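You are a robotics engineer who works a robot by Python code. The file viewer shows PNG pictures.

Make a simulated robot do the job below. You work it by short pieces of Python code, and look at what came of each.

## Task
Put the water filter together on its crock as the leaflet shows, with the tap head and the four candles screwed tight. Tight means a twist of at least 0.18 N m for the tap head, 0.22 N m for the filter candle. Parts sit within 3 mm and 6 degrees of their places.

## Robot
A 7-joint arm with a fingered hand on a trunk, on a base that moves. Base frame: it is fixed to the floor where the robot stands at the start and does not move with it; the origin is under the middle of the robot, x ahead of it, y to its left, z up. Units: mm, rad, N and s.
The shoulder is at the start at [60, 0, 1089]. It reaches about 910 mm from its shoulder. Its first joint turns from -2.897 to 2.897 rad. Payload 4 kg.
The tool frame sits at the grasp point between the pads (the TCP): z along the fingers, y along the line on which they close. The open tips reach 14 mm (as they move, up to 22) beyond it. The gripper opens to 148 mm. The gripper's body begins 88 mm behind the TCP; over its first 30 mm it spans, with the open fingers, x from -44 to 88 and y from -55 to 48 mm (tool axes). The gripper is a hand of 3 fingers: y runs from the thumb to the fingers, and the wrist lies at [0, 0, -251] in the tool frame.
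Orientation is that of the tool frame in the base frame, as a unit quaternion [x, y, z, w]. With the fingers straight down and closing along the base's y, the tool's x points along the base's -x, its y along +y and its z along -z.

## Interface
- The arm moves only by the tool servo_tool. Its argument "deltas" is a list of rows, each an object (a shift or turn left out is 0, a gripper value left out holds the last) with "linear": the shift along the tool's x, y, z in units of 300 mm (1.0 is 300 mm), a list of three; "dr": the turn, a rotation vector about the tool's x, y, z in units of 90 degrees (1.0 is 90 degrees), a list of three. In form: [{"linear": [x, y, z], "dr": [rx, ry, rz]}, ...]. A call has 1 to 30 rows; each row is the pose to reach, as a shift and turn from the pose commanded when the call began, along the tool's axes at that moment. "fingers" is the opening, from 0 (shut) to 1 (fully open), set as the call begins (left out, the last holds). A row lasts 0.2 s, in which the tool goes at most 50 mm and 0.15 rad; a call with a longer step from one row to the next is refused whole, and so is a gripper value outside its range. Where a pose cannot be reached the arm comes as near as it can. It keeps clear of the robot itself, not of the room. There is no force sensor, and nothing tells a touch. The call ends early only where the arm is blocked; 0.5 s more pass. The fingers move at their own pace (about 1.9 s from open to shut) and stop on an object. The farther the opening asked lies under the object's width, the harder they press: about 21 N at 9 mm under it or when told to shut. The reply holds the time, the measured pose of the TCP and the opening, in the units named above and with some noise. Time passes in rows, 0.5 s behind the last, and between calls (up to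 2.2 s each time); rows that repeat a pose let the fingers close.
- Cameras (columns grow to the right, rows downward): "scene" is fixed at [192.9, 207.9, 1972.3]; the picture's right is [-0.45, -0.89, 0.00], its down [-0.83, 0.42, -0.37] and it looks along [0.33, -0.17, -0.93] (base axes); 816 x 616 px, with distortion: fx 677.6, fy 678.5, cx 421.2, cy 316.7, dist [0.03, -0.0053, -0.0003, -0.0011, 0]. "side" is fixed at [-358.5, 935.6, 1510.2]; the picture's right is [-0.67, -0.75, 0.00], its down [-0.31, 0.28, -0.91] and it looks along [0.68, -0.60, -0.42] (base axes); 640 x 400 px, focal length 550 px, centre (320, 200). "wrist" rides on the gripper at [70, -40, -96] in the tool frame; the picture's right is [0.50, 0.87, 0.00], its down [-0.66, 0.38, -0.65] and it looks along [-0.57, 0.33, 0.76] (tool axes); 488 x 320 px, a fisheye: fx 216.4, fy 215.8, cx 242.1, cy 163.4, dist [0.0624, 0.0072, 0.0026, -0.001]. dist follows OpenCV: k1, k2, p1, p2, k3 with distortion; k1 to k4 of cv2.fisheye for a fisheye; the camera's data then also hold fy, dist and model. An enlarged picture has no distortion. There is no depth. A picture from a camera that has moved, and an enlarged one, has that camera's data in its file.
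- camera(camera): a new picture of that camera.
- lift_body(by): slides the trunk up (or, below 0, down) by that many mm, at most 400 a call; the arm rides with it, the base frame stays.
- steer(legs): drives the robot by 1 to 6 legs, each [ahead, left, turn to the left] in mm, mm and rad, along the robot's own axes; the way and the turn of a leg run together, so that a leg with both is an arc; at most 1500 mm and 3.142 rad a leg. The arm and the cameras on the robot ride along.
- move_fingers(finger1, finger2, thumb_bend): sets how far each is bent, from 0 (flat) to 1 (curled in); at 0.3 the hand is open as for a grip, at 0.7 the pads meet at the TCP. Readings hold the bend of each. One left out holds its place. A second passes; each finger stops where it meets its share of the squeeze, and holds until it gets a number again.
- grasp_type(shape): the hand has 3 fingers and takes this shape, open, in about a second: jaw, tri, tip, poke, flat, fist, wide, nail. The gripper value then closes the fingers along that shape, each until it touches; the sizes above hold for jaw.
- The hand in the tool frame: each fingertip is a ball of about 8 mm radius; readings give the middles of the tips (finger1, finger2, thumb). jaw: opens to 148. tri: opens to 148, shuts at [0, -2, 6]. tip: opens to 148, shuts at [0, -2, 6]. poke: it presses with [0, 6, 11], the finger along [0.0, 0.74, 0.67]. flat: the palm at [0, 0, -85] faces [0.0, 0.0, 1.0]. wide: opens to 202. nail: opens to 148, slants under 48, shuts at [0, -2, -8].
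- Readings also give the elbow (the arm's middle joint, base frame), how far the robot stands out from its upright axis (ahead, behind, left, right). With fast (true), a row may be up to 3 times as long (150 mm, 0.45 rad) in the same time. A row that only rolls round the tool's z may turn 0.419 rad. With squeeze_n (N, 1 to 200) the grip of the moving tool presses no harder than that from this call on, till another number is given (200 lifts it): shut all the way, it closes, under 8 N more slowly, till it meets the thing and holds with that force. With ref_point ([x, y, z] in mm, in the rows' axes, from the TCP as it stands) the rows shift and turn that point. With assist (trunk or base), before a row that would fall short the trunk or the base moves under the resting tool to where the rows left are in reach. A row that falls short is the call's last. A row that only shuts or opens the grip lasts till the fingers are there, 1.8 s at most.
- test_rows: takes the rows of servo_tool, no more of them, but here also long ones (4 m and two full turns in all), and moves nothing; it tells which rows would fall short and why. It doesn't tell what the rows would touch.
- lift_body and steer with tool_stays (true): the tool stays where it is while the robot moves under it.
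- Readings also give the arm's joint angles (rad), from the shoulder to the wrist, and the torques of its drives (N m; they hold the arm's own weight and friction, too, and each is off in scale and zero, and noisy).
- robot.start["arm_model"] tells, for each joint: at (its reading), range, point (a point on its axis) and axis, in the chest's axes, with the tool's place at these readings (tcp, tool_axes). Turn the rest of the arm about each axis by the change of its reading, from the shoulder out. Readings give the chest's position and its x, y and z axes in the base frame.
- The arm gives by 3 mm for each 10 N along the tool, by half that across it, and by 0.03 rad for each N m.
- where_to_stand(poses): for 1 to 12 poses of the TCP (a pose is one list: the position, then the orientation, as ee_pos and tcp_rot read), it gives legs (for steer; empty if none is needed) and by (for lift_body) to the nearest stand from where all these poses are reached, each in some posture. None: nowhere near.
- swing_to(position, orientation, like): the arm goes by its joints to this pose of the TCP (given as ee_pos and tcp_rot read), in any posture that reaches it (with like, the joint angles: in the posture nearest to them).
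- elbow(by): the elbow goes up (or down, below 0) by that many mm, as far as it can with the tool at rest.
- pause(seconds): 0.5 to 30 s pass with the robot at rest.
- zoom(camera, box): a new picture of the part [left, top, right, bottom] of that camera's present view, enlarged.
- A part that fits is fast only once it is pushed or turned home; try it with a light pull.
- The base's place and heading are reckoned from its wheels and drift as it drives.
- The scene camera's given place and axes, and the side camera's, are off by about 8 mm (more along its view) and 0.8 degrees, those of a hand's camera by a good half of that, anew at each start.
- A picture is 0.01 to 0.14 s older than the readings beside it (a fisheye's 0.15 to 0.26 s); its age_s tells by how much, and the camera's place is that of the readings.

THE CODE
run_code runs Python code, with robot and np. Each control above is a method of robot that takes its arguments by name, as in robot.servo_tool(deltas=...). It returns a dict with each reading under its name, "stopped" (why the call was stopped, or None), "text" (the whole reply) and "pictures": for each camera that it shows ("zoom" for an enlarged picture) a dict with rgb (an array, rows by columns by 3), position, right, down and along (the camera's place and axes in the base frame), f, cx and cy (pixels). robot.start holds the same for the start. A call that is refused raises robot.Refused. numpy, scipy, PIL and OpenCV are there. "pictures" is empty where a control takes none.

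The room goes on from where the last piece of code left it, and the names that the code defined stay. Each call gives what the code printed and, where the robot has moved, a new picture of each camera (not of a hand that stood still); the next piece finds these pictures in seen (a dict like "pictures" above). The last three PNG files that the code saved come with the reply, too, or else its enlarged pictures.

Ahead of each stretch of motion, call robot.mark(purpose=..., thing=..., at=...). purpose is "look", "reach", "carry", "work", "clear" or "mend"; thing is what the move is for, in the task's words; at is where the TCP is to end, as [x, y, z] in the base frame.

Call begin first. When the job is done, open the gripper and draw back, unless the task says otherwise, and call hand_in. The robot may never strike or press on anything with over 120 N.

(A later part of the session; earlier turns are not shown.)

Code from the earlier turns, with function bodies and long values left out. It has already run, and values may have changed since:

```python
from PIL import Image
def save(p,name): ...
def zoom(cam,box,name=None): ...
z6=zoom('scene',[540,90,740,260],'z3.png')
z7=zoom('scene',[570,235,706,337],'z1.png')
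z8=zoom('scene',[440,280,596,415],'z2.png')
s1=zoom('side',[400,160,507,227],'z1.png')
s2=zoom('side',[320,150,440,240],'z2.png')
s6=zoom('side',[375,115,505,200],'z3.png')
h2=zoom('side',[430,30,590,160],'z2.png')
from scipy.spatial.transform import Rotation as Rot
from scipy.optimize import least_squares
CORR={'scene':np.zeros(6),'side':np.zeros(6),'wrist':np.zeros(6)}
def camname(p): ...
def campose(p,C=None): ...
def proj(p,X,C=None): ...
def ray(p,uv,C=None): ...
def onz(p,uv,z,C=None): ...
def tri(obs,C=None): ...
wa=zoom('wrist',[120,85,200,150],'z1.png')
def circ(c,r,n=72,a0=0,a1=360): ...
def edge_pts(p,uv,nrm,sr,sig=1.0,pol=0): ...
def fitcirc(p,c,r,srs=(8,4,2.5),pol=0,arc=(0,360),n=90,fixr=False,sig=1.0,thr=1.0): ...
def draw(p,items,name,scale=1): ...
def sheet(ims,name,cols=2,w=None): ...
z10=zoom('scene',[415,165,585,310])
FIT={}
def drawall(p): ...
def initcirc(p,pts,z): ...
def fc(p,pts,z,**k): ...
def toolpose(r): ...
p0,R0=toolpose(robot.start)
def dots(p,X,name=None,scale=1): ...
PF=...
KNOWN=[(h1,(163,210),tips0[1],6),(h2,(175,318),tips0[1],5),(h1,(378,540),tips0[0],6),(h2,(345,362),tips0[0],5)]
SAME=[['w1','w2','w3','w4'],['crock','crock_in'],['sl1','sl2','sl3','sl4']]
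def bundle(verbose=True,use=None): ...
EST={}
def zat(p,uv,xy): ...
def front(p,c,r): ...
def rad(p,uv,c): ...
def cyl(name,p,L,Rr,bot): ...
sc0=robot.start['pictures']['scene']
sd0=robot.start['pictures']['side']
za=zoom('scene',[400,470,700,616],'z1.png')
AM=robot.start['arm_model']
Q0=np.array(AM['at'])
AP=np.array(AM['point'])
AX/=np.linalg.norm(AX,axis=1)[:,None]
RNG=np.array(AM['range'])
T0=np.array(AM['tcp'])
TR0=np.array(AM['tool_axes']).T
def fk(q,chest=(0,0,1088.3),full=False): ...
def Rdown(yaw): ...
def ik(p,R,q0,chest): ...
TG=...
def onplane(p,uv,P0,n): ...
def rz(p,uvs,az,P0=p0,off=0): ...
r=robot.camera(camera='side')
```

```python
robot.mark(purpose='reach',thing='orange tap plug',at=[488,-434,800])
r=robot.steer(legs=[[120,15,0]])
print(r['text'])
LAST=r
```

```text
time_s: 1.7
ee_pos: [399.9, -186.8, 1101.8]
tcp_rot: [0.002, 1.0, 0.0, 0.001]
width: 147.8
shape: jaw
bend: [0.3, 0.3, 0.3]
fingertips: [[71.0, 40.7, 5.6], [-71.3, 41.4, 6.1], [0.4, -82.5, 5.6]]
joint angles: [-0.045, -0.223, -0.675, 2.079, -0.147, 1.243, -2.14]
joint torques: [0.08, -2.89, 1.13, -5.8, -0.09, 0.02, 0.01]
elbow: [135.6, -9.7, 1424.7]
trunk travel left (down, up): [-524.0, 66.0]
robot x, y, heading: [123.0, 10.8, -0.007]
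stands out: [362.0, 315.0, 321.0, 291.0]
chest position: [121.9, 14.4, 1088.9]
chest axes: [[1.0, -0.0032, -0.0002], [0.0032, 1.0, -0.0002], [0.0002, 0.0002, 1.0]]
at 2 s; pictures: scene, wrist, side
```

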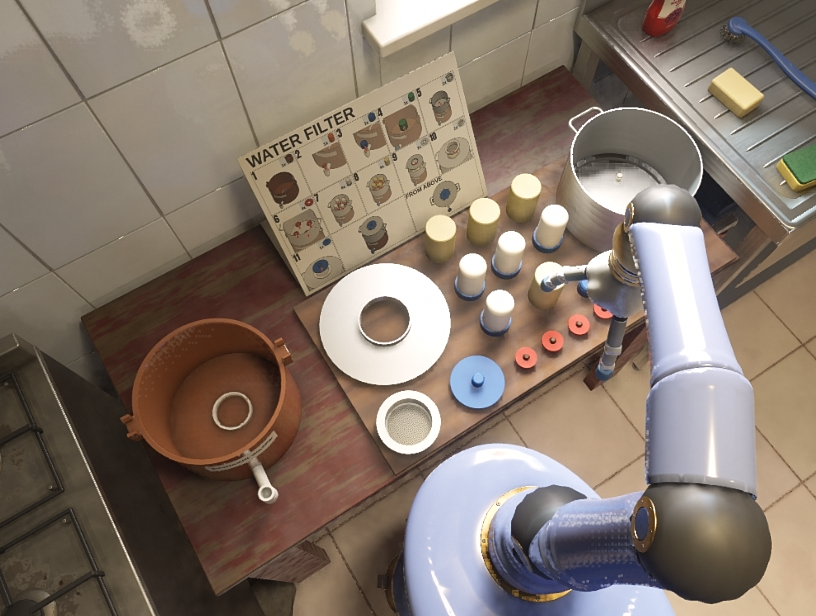

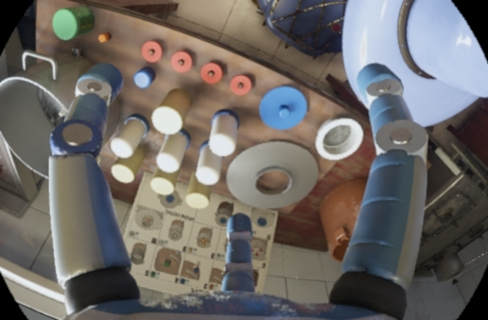

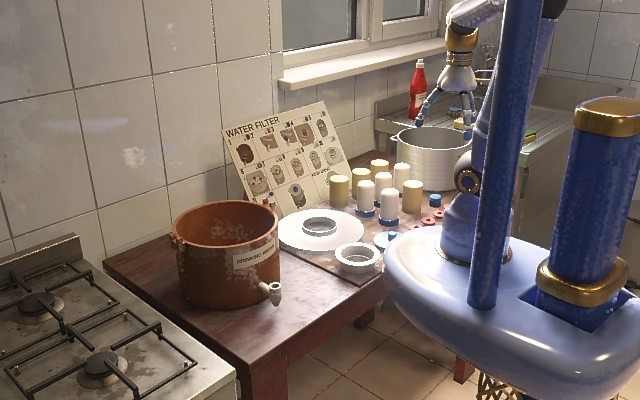

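```python
def full(cam):
    return robot.camera(camera=cam)['pictures'][cam]
def look(cam,X,half,name=None,base=None):
    b=base if base is not None else (sc0 if cam=='scene' else sd0 if cam=='side' else full('wrist'))
    X=np.array(X[:3],float); uv=proj(b,X); d=np.linalg.norm(X-b['position']); h=half/d*b['f']
    H,W=b['rgb'].shape[:2]; hx=h*(W/H if cam!='wrist' else 1)
    box=[max(0,uv[0]-hx),max(0,uv[1]-h),min(W,uv[0]+hx),min(H,uv[1]+h)]
    return zoom(cam,box,name)
VIEW={}
def vkey(p): return tuple(np.round(p['position'],1))+tuple(np.round(p['along'],4))
_campose0=campose
def campose(p,C=None):
    C=CORR if C is None else C
    n=camname(p); c=C[n]
    if '_R' not in p:
        R=np.array([p['right'],p['down'],p['along']],float).T; U,_,V=np.linalg.svd(R); p['_R']=U@V; p['_k']=vkey(p)
    R=p['_R']; o=np.array(p['position'])+R@c[:3]; R=R@Rot.from_rotvec(c[3:]).as_matrix()
    if n=='wrist' and p['_k'] in C:
        v=C[p['_k']]; o=o+v[:3]; R=Rot.from_rotvec(v[3:]).as_matrix()@R
    return o,R
K0=vkey(wa)
def addcirc(k,p,**kw):
    v=EST[k]; kw.setdefault('srs',(8,4,2.5,2)); f=fitcirc(p,v[:3],v[3],**kw)
    print(k,camname(p),'d',(f['c']-v[:3])[:2],'dr',round(f['r']-v[3],2),'frac',round(f['frac'],2),'rms',round(f['rms'],2))
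    return f
wf=full('wrist')
v1={}
for k,h in (('w4',40),('w3',40),('w2',40),('w1',40),('cap',70),('strainer',80),('lid',150)):
    p=look('wrist',EST[k],h,base=wf); v1[k]=addcirc(k,p,pol=-1 if k in('strainer',) else 0,srs=(16,8,4,2.5))
pp=look('wrist',EST['plug'],40,base=wf); ph=look('wrist',EST['head'],40,base=wf); pg=look('wrist',EST['green'],55,base=wf)
sheet([draw(f['p'],[f],None) for f in v1.values()],'z1.png',cols=4)
sheet([dots(p,[EST[k]]) for p,k in ((pp,'plug'),(ph,'head'),(pg,'green'))],'z2.png',cols=3)
```

```text
w4 wrist d [-0.9   1.38] dr -0.02 frac 1.0 rms 0.28
w3 wrist d [-0.84  1.38] dr -0.01 frac 1.0 rms 0.28
w2 wrist d [-0.77  1.47] dr 0.01 frac 1.0 rms 0.26
w1 wrist d [-0.71  1.52] dr 0.03 frac 1.0 rms 0.24
cap wrist d [-0.48  1.62] dr 0.17 frac 1.0 rms 0.21
strainer wrist d [-0.46  1.94] dr 0.05 frac 0.92 rms 0.23
lid wrist d [-0.1   1.73] dr 0.46 frac 0.97 rms 0.34
at 2 s; pictures: z1.png, z2.png
```

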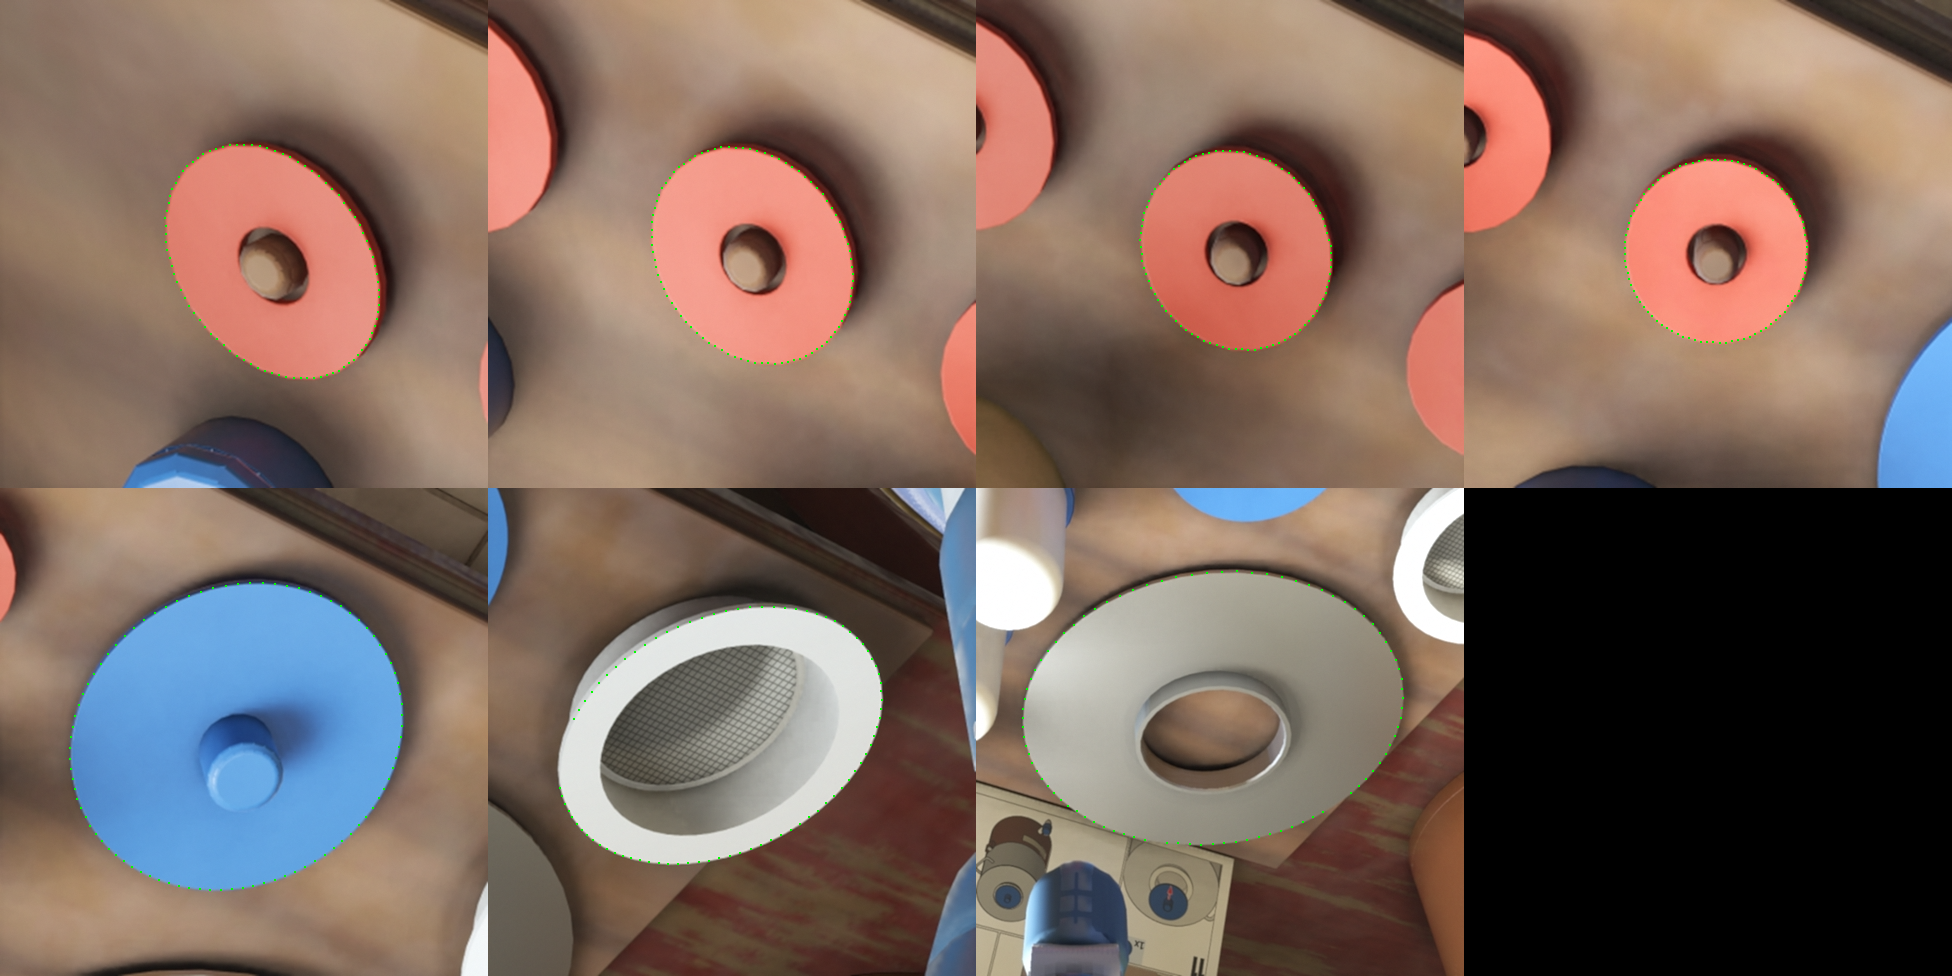

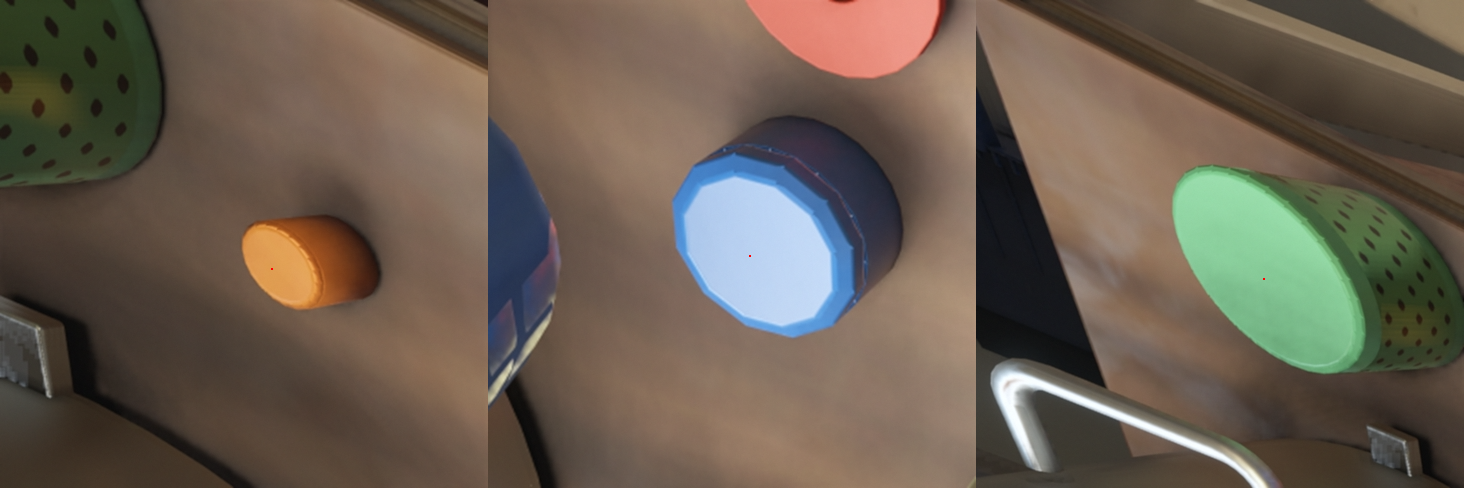

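```python
for k,f in v1.items(): FIT[k].append(f)
PF['plug'].append((pp,(277,264),3)); PF['head'].append((ph,(759-488,248),3)); PF['green'].append((pg,(1269-976,270),4))
def bundle(verbose=True,show=None):
    names=[k for k in FIT if len(FIT[k])>1]; pn=list(PF)
    pics=[f['p'] for k in names for f in FIT[k]]+[o[0] for k in pn for o in PF[k]]
    for p in pics: campose(p)
    vk=sorted({p['_k'] for p in pics if camname(p)=='wrist'})
    x0=np.r_[CORR['scene'],CORR['side'],CORR['wrist']]
    for k in vk: x0=np.r_[x0,CORR.get(k,np.zeros(6))]
    for k in names: x0=np.r_[x0,EST.get(k,np.r_[FIT[k][0]['c'],FIT[k][0]['r']])]
    for k in pn: x0=np.r_[x0,EST[k][:3] if k in EST else tri([(a,b) for a,b,_ in PF[k]])[0]]
    for k in names:
        for f in FIT[k]:
            if 'dc' not in f:
                o,R=campose(f['p']); st=max(1,len(f['E'])//30); f['dc']=ray(f['p'],f['E'][::st])[1]@R; f['scs']=f['sc'][::st]
    def unpack(x):
        C={'scene':x[:6],'side':x[6:12],'wrist':x[12:18]}; V={}; i=18
        for k in vk: C[k]=x[i:i+6]; i+=6
        for k in names: V[k]=x[i:i+4]; i+=4
        for k in pn: V[k]=x[i:i+3]; i+=3
        return C,V
    def res(x):
        C,V=unpack(x); R=[]; cache={}
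        def cp(p):
            if p['_k'] not in cache: cache[p['_k']]=campose(p,C)
            return cache[p['_k']]
        for c,s in (('scene',1.2),('side',1.2),('wrist',.55)):
            R+= [C[c][:3]/(np.array([5,5,9])*s),C[c][3:]/(.009*s)]
        for k in vk: R.append(C[k]/(np.array([2.5,2.5,.4,.002,.002,.004]) if k==K0 else np.array([.35,.35,.35,.002,.002,.002])))
        for k in names:
            v=V[k]
            for f in FIT[k]:
                o,Rm=cp(f['p']); d=f['dc']@Rm.T; X=o+d*((v[2]-o[2])/d[:,2])[:,None]
                sg=max(.5,f.get('smm',.06)*f['scs'].mean())
                R.append((np.hypot(X[:,0]-v[0],X[:,1]-v[1])-v[3])*f['scs']/(sg*np.sqrt(len(X)/5)))
        for k in pn:
            for p,uv,s in PF[k]:
                o,Rm=cp(p); q=(V[k]-o)@Rm
                R.append(((q[:2]/q[2]*p['f']+[p['cx'],p['cy']] if 'model' not in p else proj(p,V[k],C))-uv)/s)
        for p,uv,X,s in KNOWN: R.append((proj(p,X,C)-uv)/(s*1.5))
        for g in SAME:
            z=np.array([V[k][2] for k in g if k in V]); R.append((z-z.mean())/.1)
        return np.concatenate(R)
    s=least_squares(res,x0,x_scale='jac',loss='soft_l1',f_scale=2,max_nfev=25)
    C,V=unpack(s.x)
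    for c in C: CORR[c]=C[c].copy()
    EST.update({k:v.copy() for k,v in V.items()})
    sd=np.sqrt(np.diag(np.linalg.inv(s.jac.T@s.jac))); CS,SD=unpack(sd)
    if verbose:
        print('cost',round(s.cost,1))
        for c in C:
            if isinstance(c,str): print(c,C[c][:3],np.degrees(C[c][3:]),'sd',CS[c][:3],np.degrees(CS[c][3:]))
            elif show is None: print('view',np.array(c[:3]),C[c][:3],np.degrees(C[c][3:]))
        for k in V:
            if show is None or k in show: print(k,V[k],SD[k])
bundle()
print('handle near corners',tri([(z6,(520,526)),(s6,(455,208))]),tri([(z6,(613,462)),(s6,(501,181))]))
print('handle roots',tri([(z6,(472,488)),(s6,(409,195))]))
print('handle far',tri([(z6,(158,113)),(s6,(91,110))]), onz(z6,(250,68),910))
print('lug top',tri([(z7,(522,76)),(s1,(384,149))]), 'corners',onz(z7,np.array([(489,70),(525,48),(556,82),(519,106)]),806))
for uv in [(336,305),(431,413)]: print('stud top',onz(z6,uv,805),onz(z6,(uv[0]-6,uv[1]+18),788))
```

```text
cost 35.2
scene [ 7.12 -0.66  9.5 ] [0.64 0.24 0.06] sd [2.67 2.55 5.61] [0.1  0.11 0.18]
side [ 1.06  3.02 -0.12] [-0.13  0.06  0.25] sd [4.32 2.89 7.94] [0.06 0.17 0.1 ]
wrist [0.23 3.69 3.91] [ 0.52 -0.21 -0.09] sd [2.18 2.27 2.41] [0.11 0.16 0.16]
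view [ 209.  -240.4 1198.1] [-0.52  1.33  0.16] [-0.    0.02 -0.06]
view [ 329.3 -225.4 1198.4] [ 0.05  0.   -0.11] [-0.06  0.02  0.  ]
w4 [ 477.23 -333.58  797.64   19.86] [2.47 2.56 3.68 0.13]
w3 [ 471.49 -273.85  797.66   19.86] [2.37 2.37 3.68 0.13]
w2 [ 465.75 -214.09  797.66   19.89] [2.29 2.23 3.68 0.13]
w1 [ 459.99 -154.32  797.68   19.9 ] [2.23 2.14 3.68 0.13]
cap [460.3  -53.62 796.88  49.07] [2.19 2.16 3.68 0.3 ]
strainer [446.33  90.95 819.07  55.16] [2.18 2.45 3.6  0.34]
pot [ 662.64 -478.82  935.4   118.12] [3.45 3.32 3.21 0.75]
crock [609.25 355.49 936.22 118.12] [2.96 3.77 3.2  0.74]
tap [440.83 348.75 844.28  13.01] [2.47 3.53 3.51 0.11]
lid [638.68  43.73 796.53 121.21] [2.9  2.64 3.71 0.75]
crock_in [609.45 354.72 936.15 110.96] [2.96 3.77 3.2  0.7 ]
head [ 531.21 -330.16  814.43] [2.72 2.64 3.73]
plug [ 487.11 -433.5   808.95] [2.72 3.07 3.83]
green [ 473.99 -494.95  847.14] [2.83 3.47 3.83]
knob [460.24 -53.79 817.07] [2.25 2.2  3.72]
sl1 [ 731.96 -119.08  871.35] [3.48 2.68 3.5 ]
sl2 [ 726.85 -209.25  871.35] [3.51 2.73 3.5 ]
sl3 [ 738.74 -305.48  871.35] [3.67 2.94 3.5 ]
sl4 [ 556.11 -249.33  871.35] [2.73 2.51 3.5 ]
handle near corners (array([ 515.61, -464.72,  903.79]), [0.5, 0.5]) (array([ 523.29, -526.84,  905.02]), [0.6, 0.6])
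handle roots (array([ 542.97, -452.71,  908.33]), [1.1, 1.1])
handle far (array([ 807.04, -436.55,  905.16]), [0.1, 0.1]) [ 807.19 -492.75  910.  ]
lug top (array([ 537.61, -490.6 ,  802.68]), [0.0, 0.0]) corners [[ 543.2  -480.42  806.  ]
 [ 544.61 -495.3   806.  ]
 [ 529.87 -497.13  806.  ]
 [ 528.05 -481.61  806.  ]]
stud top [ 707.98 -516.21  805.  ] [ 706.95 -517.04  788.  ]
stud top [ 625.56 -524.09  805.  ] [ 623.75 -525.19  788.  ]
at 2 s; pictures: none, as the robot has not moved
```

```python
from scipy.spatial.transform import Slerp
def Rt(yaw,tilt=0,az=0):
    # hand straight down with yaw (deg), then its wrist leaning by tilt (deg) toward azimuth az (deg)
    a=np.radians(az); ax=np.array([-np.sin(a),np.cos(a),0])
    return Rot.from_rotvec(ax*np.radians(tilt)).as_matrix()@Rdown(yaw)
def Rz(d): return Rot.from_euler('z',d,degrees=True).as_matrix()
CMD=[np.array([399.9,-186.8,1101.8]),Rot.from_quat([0.0016,1,0,0.0]).as_matrix()]
def dense(way,blend=40,start=None):
    P=[(start or CMD)[0]]+[np.array(w[0],float) for w in way]; Rs=[(start or CMD)[1]]
    for w in way: Rs.append(w[1] if len(w)>1 and w[1] is not None else Rs[-1])
    L=[max(np.linalg.norm(P[i+1]-P[i]),330*Rot.from_matrix(Rs[i+1]@Rs[i].T).magnitude(),1e-3) for i in range(len(way))]
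    S=np.r_[0,np.cumsum(L)]; sl=Slerp(S,Rot.from_matrix(Rs)); P=np.array(P)
    lin=lambda s:np.stack([np.interp(s,S,P[:,k]) for k in range(3)],-1)
    s=np.linspace(0,S[-1],600); X=lin(s); Q=sl(s).as_matrix()
    for i in range(1,len(way)):
        b=min(way[i-1][2] if len(way[i-1])>2 else blend,L[i-1]*.5,L[i]*.5)
        if b<=0: continue
        m=np.abs(s-S[i])<b; t=((s[m]-S[i]+b)/(2*b))[:,None]
        X[m]=(1-t)**2*lin(S[i]-b)+2*t*(1-t)*P[i]+t**2*lin(S[i]+b)
        ra=Rot.from_matrix(sl(S[i]-b).as_matrix()@Rs[i].T).as_rotvec(); rb=Rot.from_matrix(sl(min(S[i]+b,S[-1])).as_matrix()@Rs[i].T).as_rotvec()
        if m.any(): Q[m]=Rot.from_rotvec((1-t)**2*ra+t**2*rb).as_matrix()@Rs[i]
    return X,Q
def plan(way,v=45,v0=12,v1=6,acc=12,blend=40,start=None):
    X,Q=dense(way,blend,start)
    ds=np.maximum(np.linalg.norm(np.diff(X,axis=0),axis=1),330*Rot.from_matrix(Q[1:]@Q[:-1].transpose(0,2,1)).magnitude())+1e-9
    s=np.r_[0,np.cumsum(ds)]; sm=(s[1:]+s[:-1])/2
    vv=np.minimum(v,np.minimum(np.sqrt(v0**2+2*acc*sm),np.sqrt(v1**2+2*acc*.7*(s[-1]-sm))))
    t=np.r_[0,np.cumsum(ds/vv)]; n=max(1,int(np.ceil(t[-1]-1e-6))); out=[]
    for k in range(1,n+1):
        u=np.interp(t[-1]*k/n,t,np.arange(len(t))); i=min(int(u),len(t)-2); f=u-i
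        out.append((X[i]*(1-f)+X[i+1]*f,Rot.from_rotvec(f*Rot.from_matrix(Q[i+1]@Q[i].T).as_rotvec()).as_matrix()@Q[i]))
    return out
def torows(poses):
    p,R=CMD
    return [{'linear':(R.T@(a-p)/300).tolist(),'dr':(Rot.from_matrix(R.T@b).as_rotvec()/(np.pi/2)).tolist()} for a,b in poses]
LOG=[]
def report(r):
    p,R=toolpose(r); e=Rot.from_matrix(R@CMD[1].T).as_rotvec()
    print('t',r['time_s'],'pos',p,'err',p-CMD[0],'rot err deg',np.degrees(e),'w',r['width'],'stop',r['stopped'])
    print('   q',r['joint angles'],'tau',r['joint torques'],'chest z',r['chest position'][2])
    print('   tips',r['fingertips'],'bend',r['bend'])
def run(poses,quiet=False,**kw):
    global LAST
    assert len(poses)<=30,len(poses)
    r=robot.servo_tool(deltas=torows(poses),**kw); LAST=r
    CMD[0],CMD[1]=poses[-1][0].copy(),poses[-1][1].copy(); LOG.append((CMD[0].copy(),CMD[1].copy(),{k:v for k,v in r.items() if k!='pictures'}))
    if not quiet or r['stopped']: report(r)
    extra=[l for l in r['text'].split('\n') if l.split(':')[0] not in r]
    if extra: print('   note:',extra)
    return r
def go(way,fingers=None,hold=0,quiet=False,kw={},**k):
    poses=plan(way,**k); poses+= [poses[-1]]*hold; kw=dict(kw)
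    if fingers is not None: kw['fingers']=float(fingers)
    return run(poses,quiet,**kw)
def test(way,**k): print(robot.test_rows(deltas=torows(plan(way,**k)))['text'])
Rplug=Rt(-55,12,132)
way=[((450,-392,945),Rplug)]
test(way)
robot.mark(purpose='reach',thing='orange tap plug',at=[487,-433,811])
r=go(way,fingers=32/148)
```

```text
every row is in reach
fingertips at the last pose, as now bent (base frame): [[444.0, -312.0, 926.0], [523.0, -426.0, 955.0], [383.0, -440.0, 938.0]]
t 4.3 pos [ 449.5 -392.9  944.6] err [-0.5 -0.9 -0.4] rot err deg [ 0.05 -0.04  0.02] w 32.4 stop None
   q [0.407, 0.538, -0.761, 1.883, 0.632, 0.737, -2.122] tau [-0.36, -11.88, -2.45, -4.79, 0.13, -0.21, -0.05] chest z 1089.1
   tips [[17.2, 10.8, 5.5], [-18.0, 9.4, 4.7], [-0.1, -24.3, 4.3]] bend [0.64, 0.64, 0.61]
at 4 s; pictures: scene, wrist, side
```

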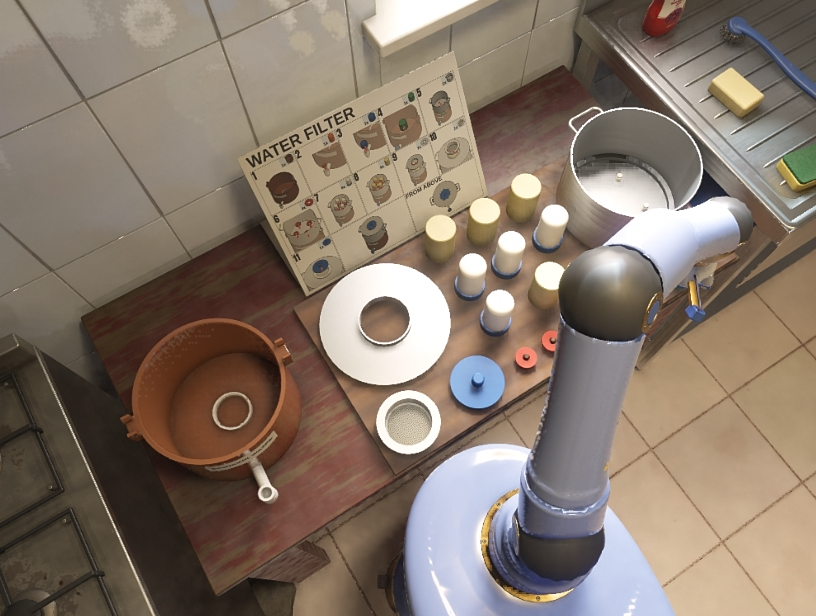

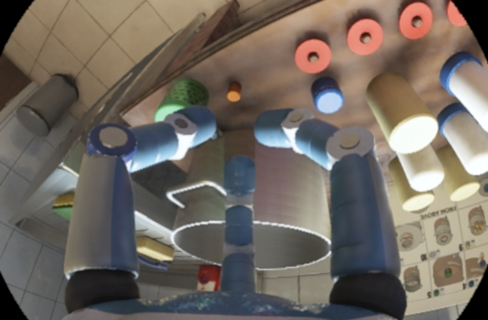

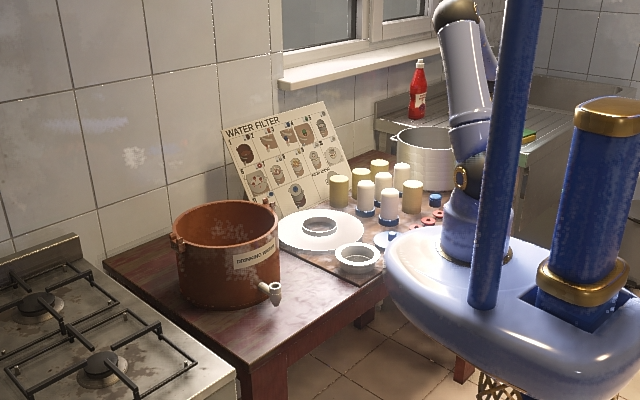

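```python
wf=full('wrist'); RD2=LAST
v2={}
for k,h in (('w4',32),('w3',32),('w2',32)):
    p=look('wrist',EST[k],h,base=wf); v2[k]=addcirc(k,p,srs=(24,12,4,2.5))
pp=look('wrist',EST['plug'],22,base=wf); ph=look('wrist',EST['head'],30,base=wf); ps=look('wrist',EST['sl4'],45,base=wf)
ppot=zoom('wrist',[150,120,350,300])
sheet([draw(f['p'],[f],None) for f in v2.values()]+[dots(p,[EST[k]]) for p,k in ((pp,'plug'),(ph,'head'),(ps,'sl4'))],'z1.png',cols=3)
fl=zoom('wrist',[50,80,250,310]); fr=zoom('wrist',[230,80,430,310])
sheet([Image.fromarray(p['rgb']) for p in (fl,fr,ppot)],'z2.png',cols=3)
```

```text
w4 wrist d [-0.07  0.03] dr 0.11 frac 1.0 rms 0.39
w3 wrist d [-0.06  0.21] dr 0.12 frac 0.99 rms 0.36
w2 wrist d [-0.06  0.26] dr 0.07 frac 0.98 rms 0.37
at 4 s; pictures: z1.png, z2.png
```

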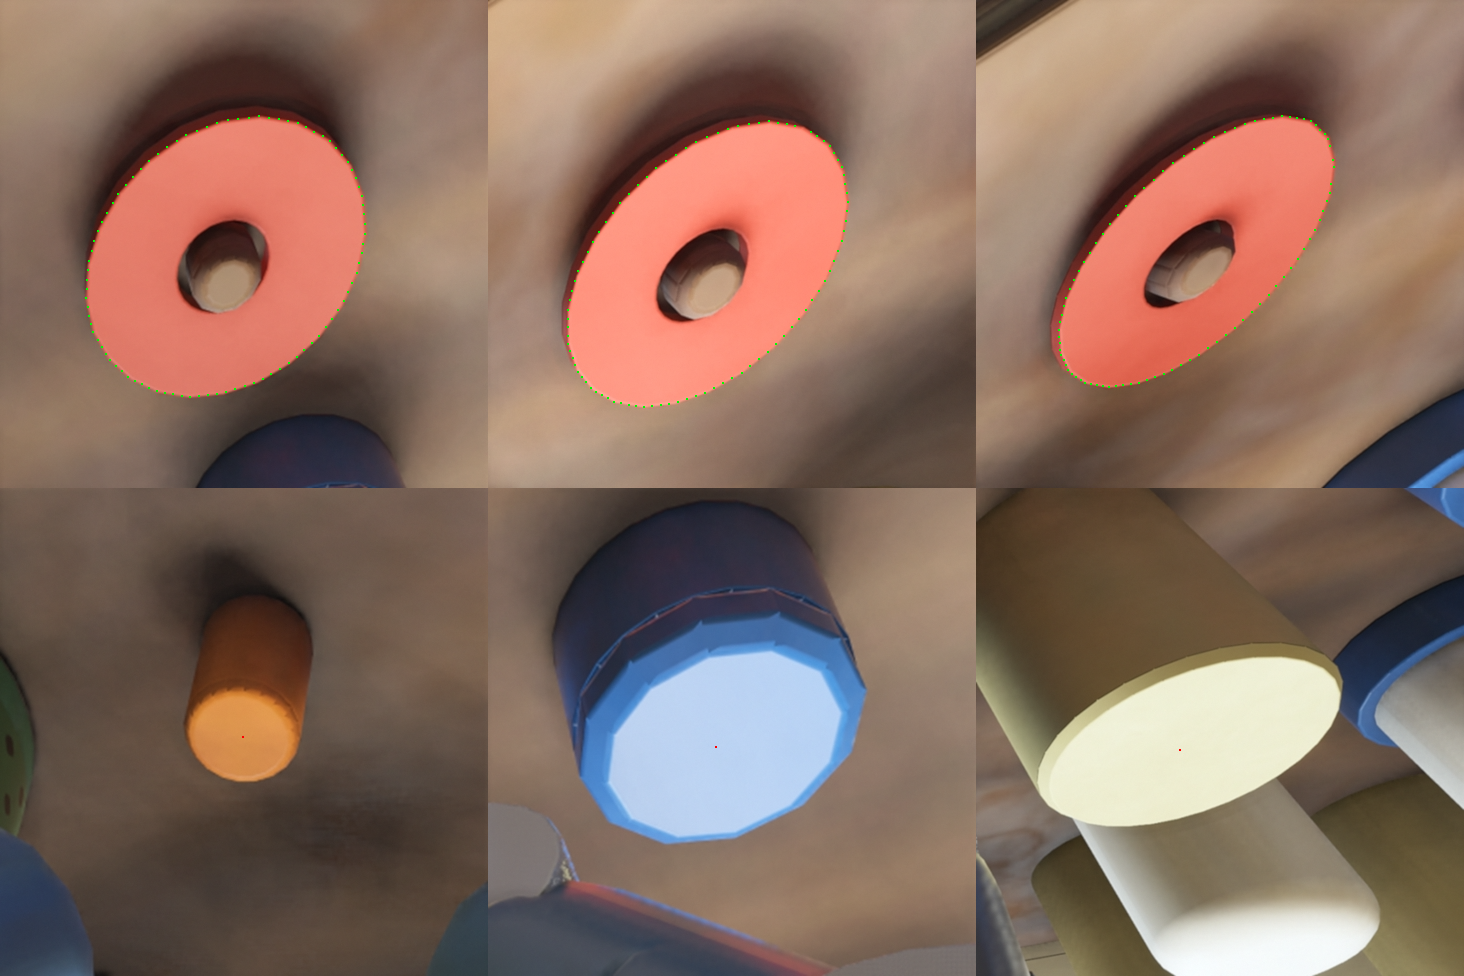

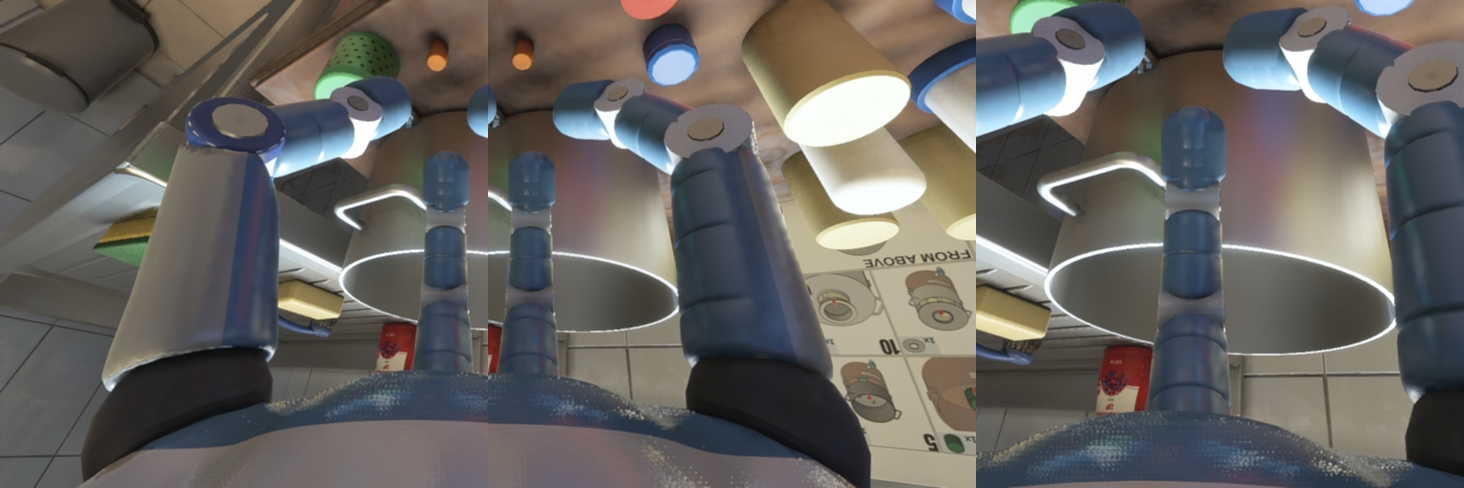

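```python
for k,f in v2.items(): FIT[k].append(f)
PF['plug'].append((pp,(243,738-488),3)); PF['head'].append((ph,(725-488,744-488),4)); PF['sl4'].append((ps,(1194-976,741-488),4))
bundle(show=['w4','plug','head','green','tap','crock','pot'])
def fingerplane(p,uvs,rd,ang,off):
    P,R=toolpose(rd); u=R@np.array([np.cos(np.radians(ang)),np.sin(np.radians(ang)),0]); n=np.cross(R[:,2],u)
    o,_=campose(p); n*=np.sign((o-P)@n)
    X=onplane(p,uvs,P+off*n,n)-P; return np.c_[X@u,X@R[:,2]]
for off in (9,10,11):
    print(off,'thumb',fingerplane(fl,[(240,120),(357,103)],RD2,270,off).tolist(),'f1',fingerplane(fr,[(218,129),(130,94)],RD2,30,off).tolist())
print('base',fingerplane(fl,[(180,400)],RD2,270,0),fingerplane(fr,[(285,395)],RD2,30,0),'tips',fingerplane(fl,[(388,103)],RD2,270,0),fingerplane(fr,[(90,110)],RD2,30,0))
```

```text
cost 45.7
scene [ 7.09  0.02 11.14] [0.65 0.26 0.06] sd [2.2  2.39 3.96] [0.1  0.1  0.17]
side [1.62 2.87 2.3 ] [-0.11  0.07  0.25] sd [3.88 2.65 5.22] [0.05 0.16 0.09]
wrist [1.04 3.96 3.73] [ 0.59 -0.21 -0.11] sd [1.05 2.1  1.84] [0.1  0.14 0.15]
w4 [ 476.4  -332.68  798.81   19.83] [1.05 1.27 2.84 0.07]
pot [ 661.35 -477.53  936.3   117.84] [1.63 1.71 2.74 0.39]
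crock [608.15 354.75 936.95 117.83] [2.21 2.82 2.77 0.43]
tap [440.15 348.04 845.22  12.98] [2.09 2.55 2.84 0.09]
head [ 529.78 -328.77  816.22] [1.27 1.42 2.91]
plug [ 486.19 -432.06  810.5 ] [1.3  1.48 3.02]
green [ 473.16 -493.65  848.23] [1.45 1.84 3.19]
9 thumb [[58.58982347077368, -35.607078186783966], [37.012692361471665, -8.441323572622828]] f1 [[53.28017312328879, -35.05697752772124], [38.169447131746175, -3.827039596445354]]
10 thumb [[58.206132340172026, -36.66903776702638], [37.00111991147256, -9.971783099099365]] f1 [[53.040010987374075, -36.16708655750819], [38.199287756983395, -5.495174063048782]]
11 thumb [[57.82244120957038, -37.730997347268676], [36.9895474614735, -11.502242625575782]] f1 [[52.799848851459444, -37.277195587295054], [38.2291283822206, -7.1633085296522]]
base [[ 42.22 -84.67]] [[ 41.98 -83.36]] tips [[26.43 14.91]] [[21.66 13.22]]
at 4 s; pictures: none, as the robot has not moved
```

```python
def sph(p,c,r,n=40):
    o,_=campose(p); d=c-o; L=np.linalg.norm(d); d/=L; a=np.cross(d,[0.3,0.2,1]); a/=np.linalg.norm(a); b=np.cross(d,a)
    t=np.linspace(0,2*np.pi,n,endpoint=False); rr=r*np.sqrt(1-(r/L)**2)
    return c-d*r*r/L+rr*(np.outer(np.cos(t),a)+np.outer(np.sin(t),b))
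def tipsw(rd):
    P,R=toolpose(rd); return P+np.array(rd['fingertips'])@R.T
ft=zoom('wrist',[165,80,325,220])
draw(ft,[(sph(ft,c,8),(255,0,0)) for c in tipsw(RD2)]+[(tipsw(RD2),(255,255,0))],'z1.png',2)
```

```text
at 4 s; pictures: z1.png
```

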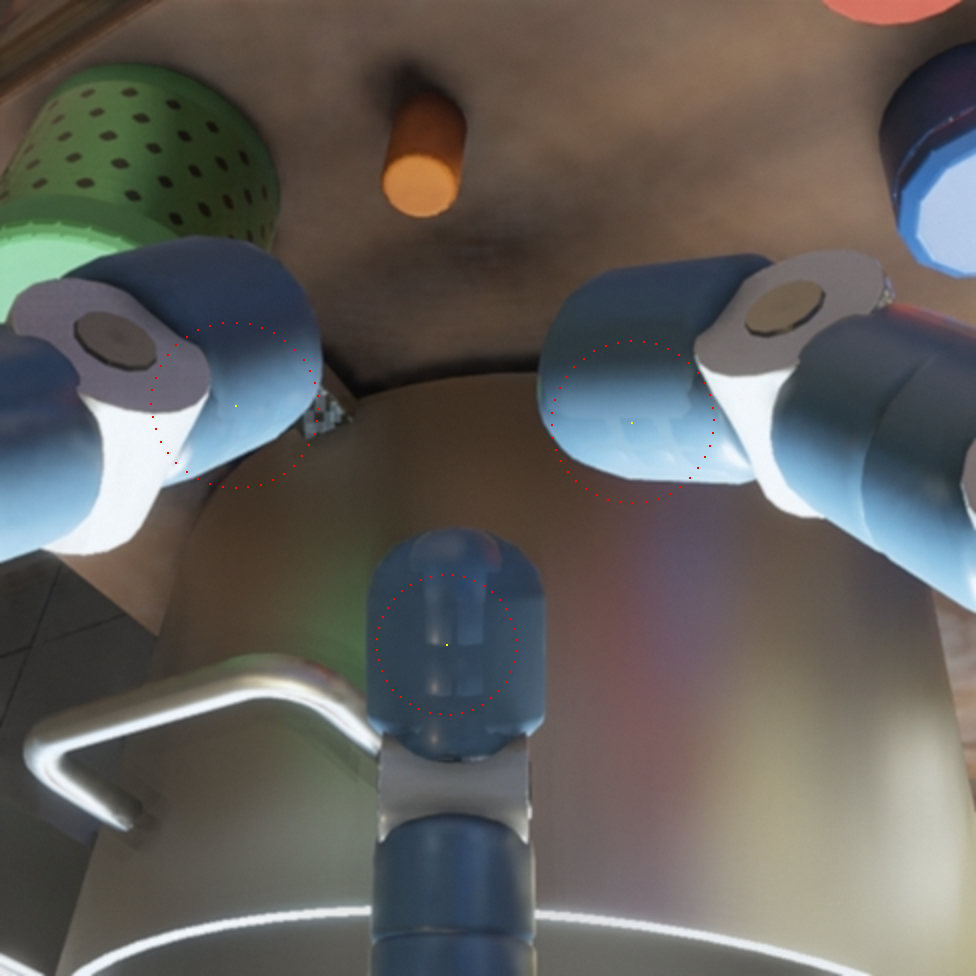

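```python
ws=robot.start['pictures']['wrist']
im=draw(ws,[(sph(ws,c,10),(255,0,0)) for c in tipsw(robot.start)],None,8)
uv=proj(ws,tipsw(robot.start)); print(uv)
crops=[im.crop((int(u*8-240),int(v*8-240),int(u*8+240),int(v*8+240))) for u,v in uv]
print([(int(u*8-240),int(v*8-240)) for u,v in uv])
sheet(crops,'z1.png',cols=3)
```

```text
[[371.44  86.22]
 [239.29 225.79]
 [103.81  86.64]]
[(2731, 449), (1674, 1566), (590, 453)]
at 4 s; pictures: z1.png
```

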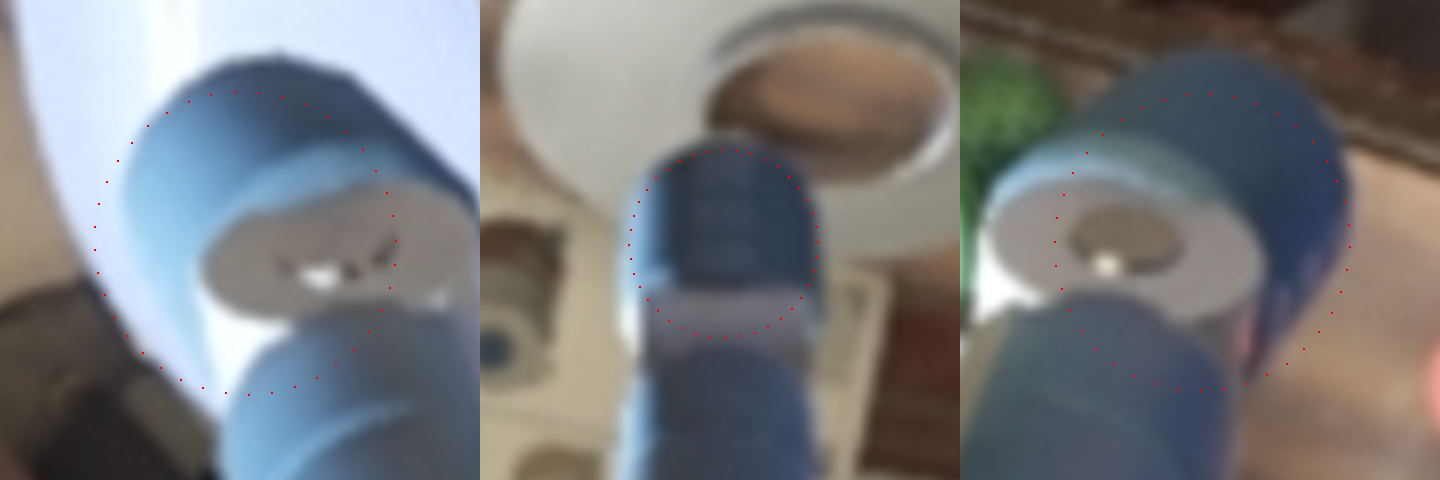

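```python
def un(pts,org,off,s): return (np.array(pts,float)-[off,0]+org+.5)/s-.5
SIL=[(ws,robot.start,0,un([(123,195),(135,140),(175,88),(225,60),(280,53),(350,74)],(2731,449),0,8)),
(ws,robot.start,1,un([(615,235),(635,175),(675,142),(725,132),(775,146),(810,185),(826,240)],(1674,1566),480,8)),
(ws,robot.start,2,un([(1130,72),(1205,47),(1280,70),(1330,125),(1355,200)],(590,453),960,8)),
(ft,RD2,2,un([(160,245),(215,236),(265,250),(305,290),(323,350),(305,405)],(0,0),0,2)),
(ft,RD2,0,un([(620,268),(570,298),(545,345),(539,395),(560,440),(610,468)],(0,0),0,2)),
(ft,RD2,1,un([(367,600),(385,560),(420,535),(460,528),(505,540),(535,570),(546,605)],(0,0),0,2))]
def silres(x,sel):
    C={'wrist':np.r_[x[:3],CORR['wrist'][3:]]}; R=[]
    for i in sel:
        p,rd,k,uv=SIL[i]; o,d=ray(p,uv,C); c=tipsw(rd)[k]
        R.append(np.linalg.norm(np.cross(d,c-o),axis=1)-x[3])
    return np.concatenate(R)
P,R=toolpose(RD2); Rct=R.T@ft['_R']; print('camera in tool',R.T@(ft['position']-P))
for sel in ([0,1,2],[3,4,5],range(6)):
    s=least_squares(silres,[0,0,0,10],args=(sel,)); print(s.x,'tool',Rct@s.x[:3],'rms',np.sqrt(np.mean(s.fun**2)))
print('BA',CORR['wrist'][:3],Rct@CORR['wrist'][:3])
```

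```text
camera in tool [ 71.18 -39.97 -97.45]
[ 1.84  6.01  6.05 10.59] tool [-6.44  5.85  0.65] rms 0.5633508045078646
[ 0.57  6.77 16.02  9.84] tool [-13.21   8.31   7.71] rms 0.48080263301749504
[1.28 7.85 6.5  9.71] tool [-8.18  6.21 -0.2 ] rms 1.0146817779949953
BA [1.04 3.96 3.73] [-4.18  3.62  0.24]
at 4 s; pictures: none, as the robot has not moved
```

```python
import inspect
# add the open-hand outline result as a soft prior on the wrist camera's radial/lateral offset
RADT=np.array([.868,-.496,0]); LATT=np.array([.496,.868,0])
EXTRA=[lambda C,V: np.array([((Rct@C['wrist'][:3])@RADT+8.0)/1.8,((Rct@C['wrist'][:3])@LATT-1.6)/.7])]
def bundle(verbose=True,show=None):
    names=[k for k in FIT if len(FIT[k])>1]; pn=list(PF)
    pics=[f['p'] for k in names for f in FIT[k]]+[o[0] for k in pn for o in PF[k]]+[o[0] for o in KNOWN]
    for p in pics: campose(p)
    vk=sorted({p['_k'] for p in pics if camname(p)=='wrist'})
    x0=np.r_[CORR['scene'],CORR['side'],CORR['wrist']]
    for k in vk: x0=np.r_[x0,CORR.get(k,np.zeros(6))]
    for k in names: x0=np.r_[x0,EST.get(k,np.r_[FIT[k][0]['c'],FIT[k][0]['r']])]
    for k in pn: x0=np.r_[x0,EST[k][:3] if k in EST else tri([(a,b) for a,b,_ in PF[k]])[0]]
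    for k in names:
        for f in FIT[k]:
            if 'dc' not in f:
                o,R=campose(f['p']); st=max(1,len(f['E'])//30); f['dc']=ray(f['p'],f['E'][::st])[1]@R; f['scs']=f['sc'][::st]
    def unpack(x):
        C={'scene':x[:6],'side':x[6:12],'wrist':x[12:18]}; V={}; i=18
        for k in vk: C[k]=x[i:i+6]; i+=6
        for k in names: V[k]=x[i:i+4]; i+=4
        for k in pn: V[k]=x[i:i+3]; i+=3
        return C,V
    def res(x):
        C,V=unpack(x); R=[]; cache={}
        def cp(p):
            if p['_k'] not in cache: cache[p['_k']]=campose(p,C)
            return cache[p['_k']]
        def pj(p,X):
            if 'model' in p: return proj(p,X,C)
            o,Rm=cp(p); q=(X-o)@Rm; return q[:2]/q[2]*p['f']+[p['cx'],p['cy']]
        for c,s in (('scene',1.2),('side',1.2),('wrist',.65)):
            R+= [C[c][:3]/(np.array([5,5,9])*s),C[c][3:]/(.009*s)]
        for k in vk: R.append(C[k]/(np.array([2.5,2.5,.4,.002,.002,.004]) if k==K0 else np.array([.4,.4,.4,.002,.002,.002])))
        for k in names:
            v=V[k]
            for f in FIT[k]:
                o,Rm=cp(f['p']); d=f['dc']@Rm.T; X=o+d*((v[2]-o[2])/d[:,2])[:,None]
                sg=max(.5,f.get('smm',.06)*f['scs'].mean())
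                R.append((np.hypot(X[:,0]-v[0],X[:,1]-v[1])-v[3])*f['scs']/(sg*np.sqrt(len(X)/5)))
        for k in pn:
            for p,uv,s in PF[k]: R.append((pj(p,V[k])-uv)/s)
        for p,uv,X,s in KNOWN: R.append((pj(p,X)-uv)/(s*1.5))
        for g in SAME:
            z=np.array([V[k][2] for k in g if k in V]); R.append((z-z.mean())/.1)
        for e in EXTRA: R.append(e(C,V))
        return np.concatenate(R)
    s=least_squares(res,x0,x_scale='jac',loss='soft_l1',f_scale=2,max_nfev=20)
    C,V=unpack(s.x)
    for c in C: CORR[c]=C[c].copy()
    EST.update({k:v.copy() for k,v in V.items()})
    sd=np.sqrt(np.diag(np.linalg.inv(s.jac.T@s.jac))); CS,SD=unpack(sd)
    if verbose:
        print('cost',round(s.cost,1),'wrist offset in tool',Rct@C['wrist'][:3])
        for c in C:
            if isinstance(c,str): print(c,C[c][:3],np.degrees(C[c][3:]),'sd',CS[c][:3],np.degrees(CS[c][3:]))
            elif show is None: print('view',np.array(c[:3]),C[c][:3],np.degrees(C[c][3:]))
        for k in V:
            if show is None or k in show: print(k,V[k],SD[k])
bundle(show=['w4','plug','head','green','tap','crock','pot'])
FANG=[30,150,270]
def chain(k,r):
    a=np.array([[40,-88],[67,-46],[78.6,-13],[82,6]]); 
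    b,rb=(np.array([[40,-88],[57.5,-39],[37,-12],[24.3,4.5]]),24.3) if k==2 else (np.array([[40,-88],[53,-38],[38,-7],[20.3,5]]),20.3)
    t=(r-rb)/(82-rb); c=b+(a-b)*t
    u=np.array([np.cos(np.radians(FANG[k])),np.sin(np.radians(FANG[k]))])
    return np.c_[np.outer(c[:,0],u),c[:,1]]
def handpts(rs):
    P=[];Rr=[];L=[]
    for k in range(3):
        c=chain(k,rs[k])
        for j in range(3):
            for t in np.linspace(0,1,6): P.append(c[j]*(1-t)+c[j+1]*t); Rr.append(10 if j<2 or t<.5 else 9); L.append('f%d%s'%(k,'pmd'[j]))
    for z in np.linspace(-136,-86,6):
        for t in np.linspace(-1,1,9):
            for q in ((44,48*t),(-44,48*t),(44*t,48),(44*t,-48)): P.append((*q,z)); Rr.append(0); L.append('box')
    for q in ((70,-40,-104),(76,-44,-112),(78,-45,-122),(55,-32,-112)): P.append(q); Rr.append(17); L.append('cam')
    for z in np.linspace(-150,-250,5): P.append((0,0,z)); Rr.append(45); L.append('wrist')
    return np.array(P,float),np.array(Rr,float),np.array(L)
def sd_cyl(c,r,z0,z1,ri=None,fil=0):
    def f(X):
        rho=np.hypot(X[...,0]-c[0],X[...,1]-c[1]); a=(rho-r if ri is None else np.maximum(rho-r,ri-rho))+fil; b=np.maximum(X[...,2]-z1,z0-X[...,2])+fil
        return np.minimum(np.maximum(a,b),0)+np.hypot(np.maximum(a,0),np.maximum(b,0))-fil
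    return f
def sd_line(pts,r):
    pts=np.array(pts,float)
    def f(X):
        D=[]
        for a,b in zip(pts[:-1],pts[1:]):
            t=np.clip((X-a)@(b-a)/((b-a)@(b-a)),0,1); D.append(np.linalg.norm(X-a-t[...,None]*(b-a),axis=-1))
        return np.min(D,0)-r
    return f
def pol(c,r,a,z): return np.array([c[0]+r*np.cos(np.radians(a)),c[1]+r*np.sin(np.radians(a)),z])
def handle(c,a,z):
    u=pol((0,0),1,a,0); n=pol((0,0),1,a+90,0); c=np.array([c[0],c[1],z])
    return sd_line([c+110*u+34*n,c+147*u+34*n,c+147*u-34*n,c+110*u-34*n],4.5)
ZT=EST['w4'][2]-11.5
ENV={'tray':lambda X:X[...,2]-ZT,'pot':sd_cyl(EST['pot'],118,ZT,EST['pot'][2],115),'h1':handle(EST['pot'],186,EST['pot'][2]-30),'h2':handle(EST['pot'],6,EST['pot'][2]-30),
 'green':sd_cyl(EST['green'],28,ZT,EST['green'][2]),'head':sd_cyl(EST['head'],18,ZT,EST['head'][2]),'crock':sd_cyl(EST['crock'],118,770,EST['crock'][2],111)}
for k in ('sl1','sl2','sl3','sl4'): ENV[k]=sd_cyl(EST[k],29,ZT,EST[k][2])
for k in ('w1','w2','w3','w4'): ENV[k]=sd_cyl(EST[k],20,ZT,EST[k][2]+4)
for k,(pa,pb) in {'c1':((z10,(293,421)),(s2,(258,150))),'c2':((z10,(457,327)),(s2,(337,112))),'c3':((z10,(640,215)),(s2,(418,72))),'c4':((z8,(327,102)),(s2,(364,186)))}.items():
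    EST[k]=tri([pa,pb])[0]; ENV[k]=sd_cyl(EST[k],25,ZT,ZT+98,fil=8)
def clear(poses,rs,env=None,n=4,ret=False):
    env=env or ENV; rs=[rs]*3 if np.isscalar(rs) else rs
    P,Rr,L=handpts(rs); X=np.array([p+P@R.T for p,R in poses]); out=[]
    for k,f in env.items():
        d=f(X)-Rr; i,j=np.unravel_index(np.argmin(d),d.shape); out.append((round(float(d[i,j]),1),k,str(L[j]),int(i)))
    out.sort()
    if ret: return out
    print(out[:n])
def dposes(way,**k):
    X,Q=dense(way,**k); return list(zip(X[::10],Q[::10]))+[(X[-1],Q[-1])]
print('handle check',ENV['h1'](np.array([tri([(z6,(520,526)),(s6,(455,208))])[0],tri([(z6,(613,462)),(s6,(501,181))])[0],tri([(z6,(472,488)),(s6,(409,195))])[0]])),'ZT',ZT)
def tcp_for(ball,R,off=(0,0)): return np.array(ball,float)-R@np.array([off[0],off[1],5.0])
for yaw in (-75,-65,-55,-45):
  for tilt in (6,9,12):
    R=Rt(yaw,tilt,132); g=tcp_for(EST['plug']-[0,0,6],R)
    print(yaw,tilt,end=' '); clear([(g,R)],[20.3,20.3,24.3])
g=tcp_for(EST['plug']-[0,0,6],Rplug)
clear(dposes([(g+[-22,25,45],Rplug),(g+[0,0,17],Rplug,10),(g,Rplug)]),[20.3,20.3,24.3])
```

```text
cost 45.4 wrist offset in tool [-4.54  4.38 -0.97]
scene [ 6.29 -0.09  9.83] [0.66 0.26 0.03] sd [2.14 2.37 3.55] [0.1  0.1  0.16]
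side [1.26 2.23 1.28] [-0.11  0.05  0.24] sd [3.94 2.74 4.68] [0.05 0.15 0.09]
wrist [1.51 5.27 3.27] [ 0.61 -0.21 -0.14] sd [0.59 2.01 1.87] [0.1  0.14 0.14]
w4 [ 476.93 -332.22  799.8    19.84] [1.01 0.94 2.92 0.07]
pot [ 662.   -477.06  937.36  117.91] [1.53 1.46 2.77 0.39]
crock [608.41 355.56 937.92 117.87] [2.23 2.3  2.81 0.42]
tap [440.38 348.75 846.15  12.98] [2.06 2.11 2.91 0.09]
head [ 530.33 -328.29  817.23] [1.22 1.08 2.99]
plug [ 486.77 -431.66  811.51] [1.23 1.28 3.09]
green [ 473.74 -493.26  849.28] [1.38 1.72 3.25]
handle check [-1.53 -3.62  0.79] ZT 788.3042066855458
-75 6 [(-5.6, 'h1', 'f1p', 0), (7.0, 'tray', 'f0d', 0), (8.1, 'pot', 'box', 0), (14.8, 'green', 'f1d', 0)]
-75 9 [(-1.7, 'h1', 'f1p', 0), (6.5, 'tray', 'f0d', 0), (12.2, 'pot', 'box', 0), (14.9, 'green', 'f1d', 0)]
-75 12 [(2.9, 'h1', 'f1p', 0), (5.9, 'tray', 'f0d', 0), (14.9, 'green', 'f1m', 0), (16.5, 'pot', 'box', 0)]
-65 6 [(-2.1, 'h1', 'f1p', 0), (6.2, 'pot', 'box', 0), (6.8, 'tray', 'f0d', 0), (13.6, 'green', 'f2d', 0)]
-65 9 [(1.4, 'h1', 'f1p', 0), (6.0, 'tray', 'f0d', 0), (10.3, 'pot', 'f1p', 0), (14.1, 'green', 'f2d', 0)]
-65 12 [(5.3, 'tray', 'f0d', 0), (5.7, 'h1', 'f1p', 0), (12.4, 'pot', 'f1p', 0), (14.5, 'green', 'f2d', 0)]
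-55 6 [(2.0, 'h1', 'box', 0), (5.1, 'pot', 'f1p', 0), (6.5, 'tray', 'f0d', 0), (7.5, 'green', 'f2m', 0)]
-55 9 [(5.6, 'h1', 'box', 0), (5.7, 'tray', 'f0d', 0), (7.1, 'pot', 'f1p', 0), (8.4, 'green', 'f2m', 0)]
-55 12 [(4.8, 'tray', 'f0d', 0), (9.1, 'green', 'f2d', 0), (9.1, 'h1', 'box', 0), (9.3, 'pot', 'f1p', 0)]
-45 6 [(0.0, 'green', 'f2m', 0), (0.8, 'h1', 'box', 0), (4.0, 'pot', 'f1p', 0), (6.3, 'tray', 'f0d', 0)]
-45 9 [(1.5, 'green', 'f2m', 0), (5.0, 'h1', 'box', 0), (5.4, 'tray', 'f0d', 0), (6.1, 'pot', 'f1p', 0)]
-45 12 [(2.8, 'green', 'f2m', 0), (4.4, 'tray', 'f0d', 0), (8.4, 'pot', 'f1p', 0), (9.1, 'h1', 'box', 0)]
[(4.8, 'tray', 'f0d', 60), (6.8, 'h1', 'f1p', 54), (9.1, 'green', 'f2d', 57), (9.3, 'pot', 'f1p', 57)]
at 4 s; pictures: none, as the robot has not moved
```

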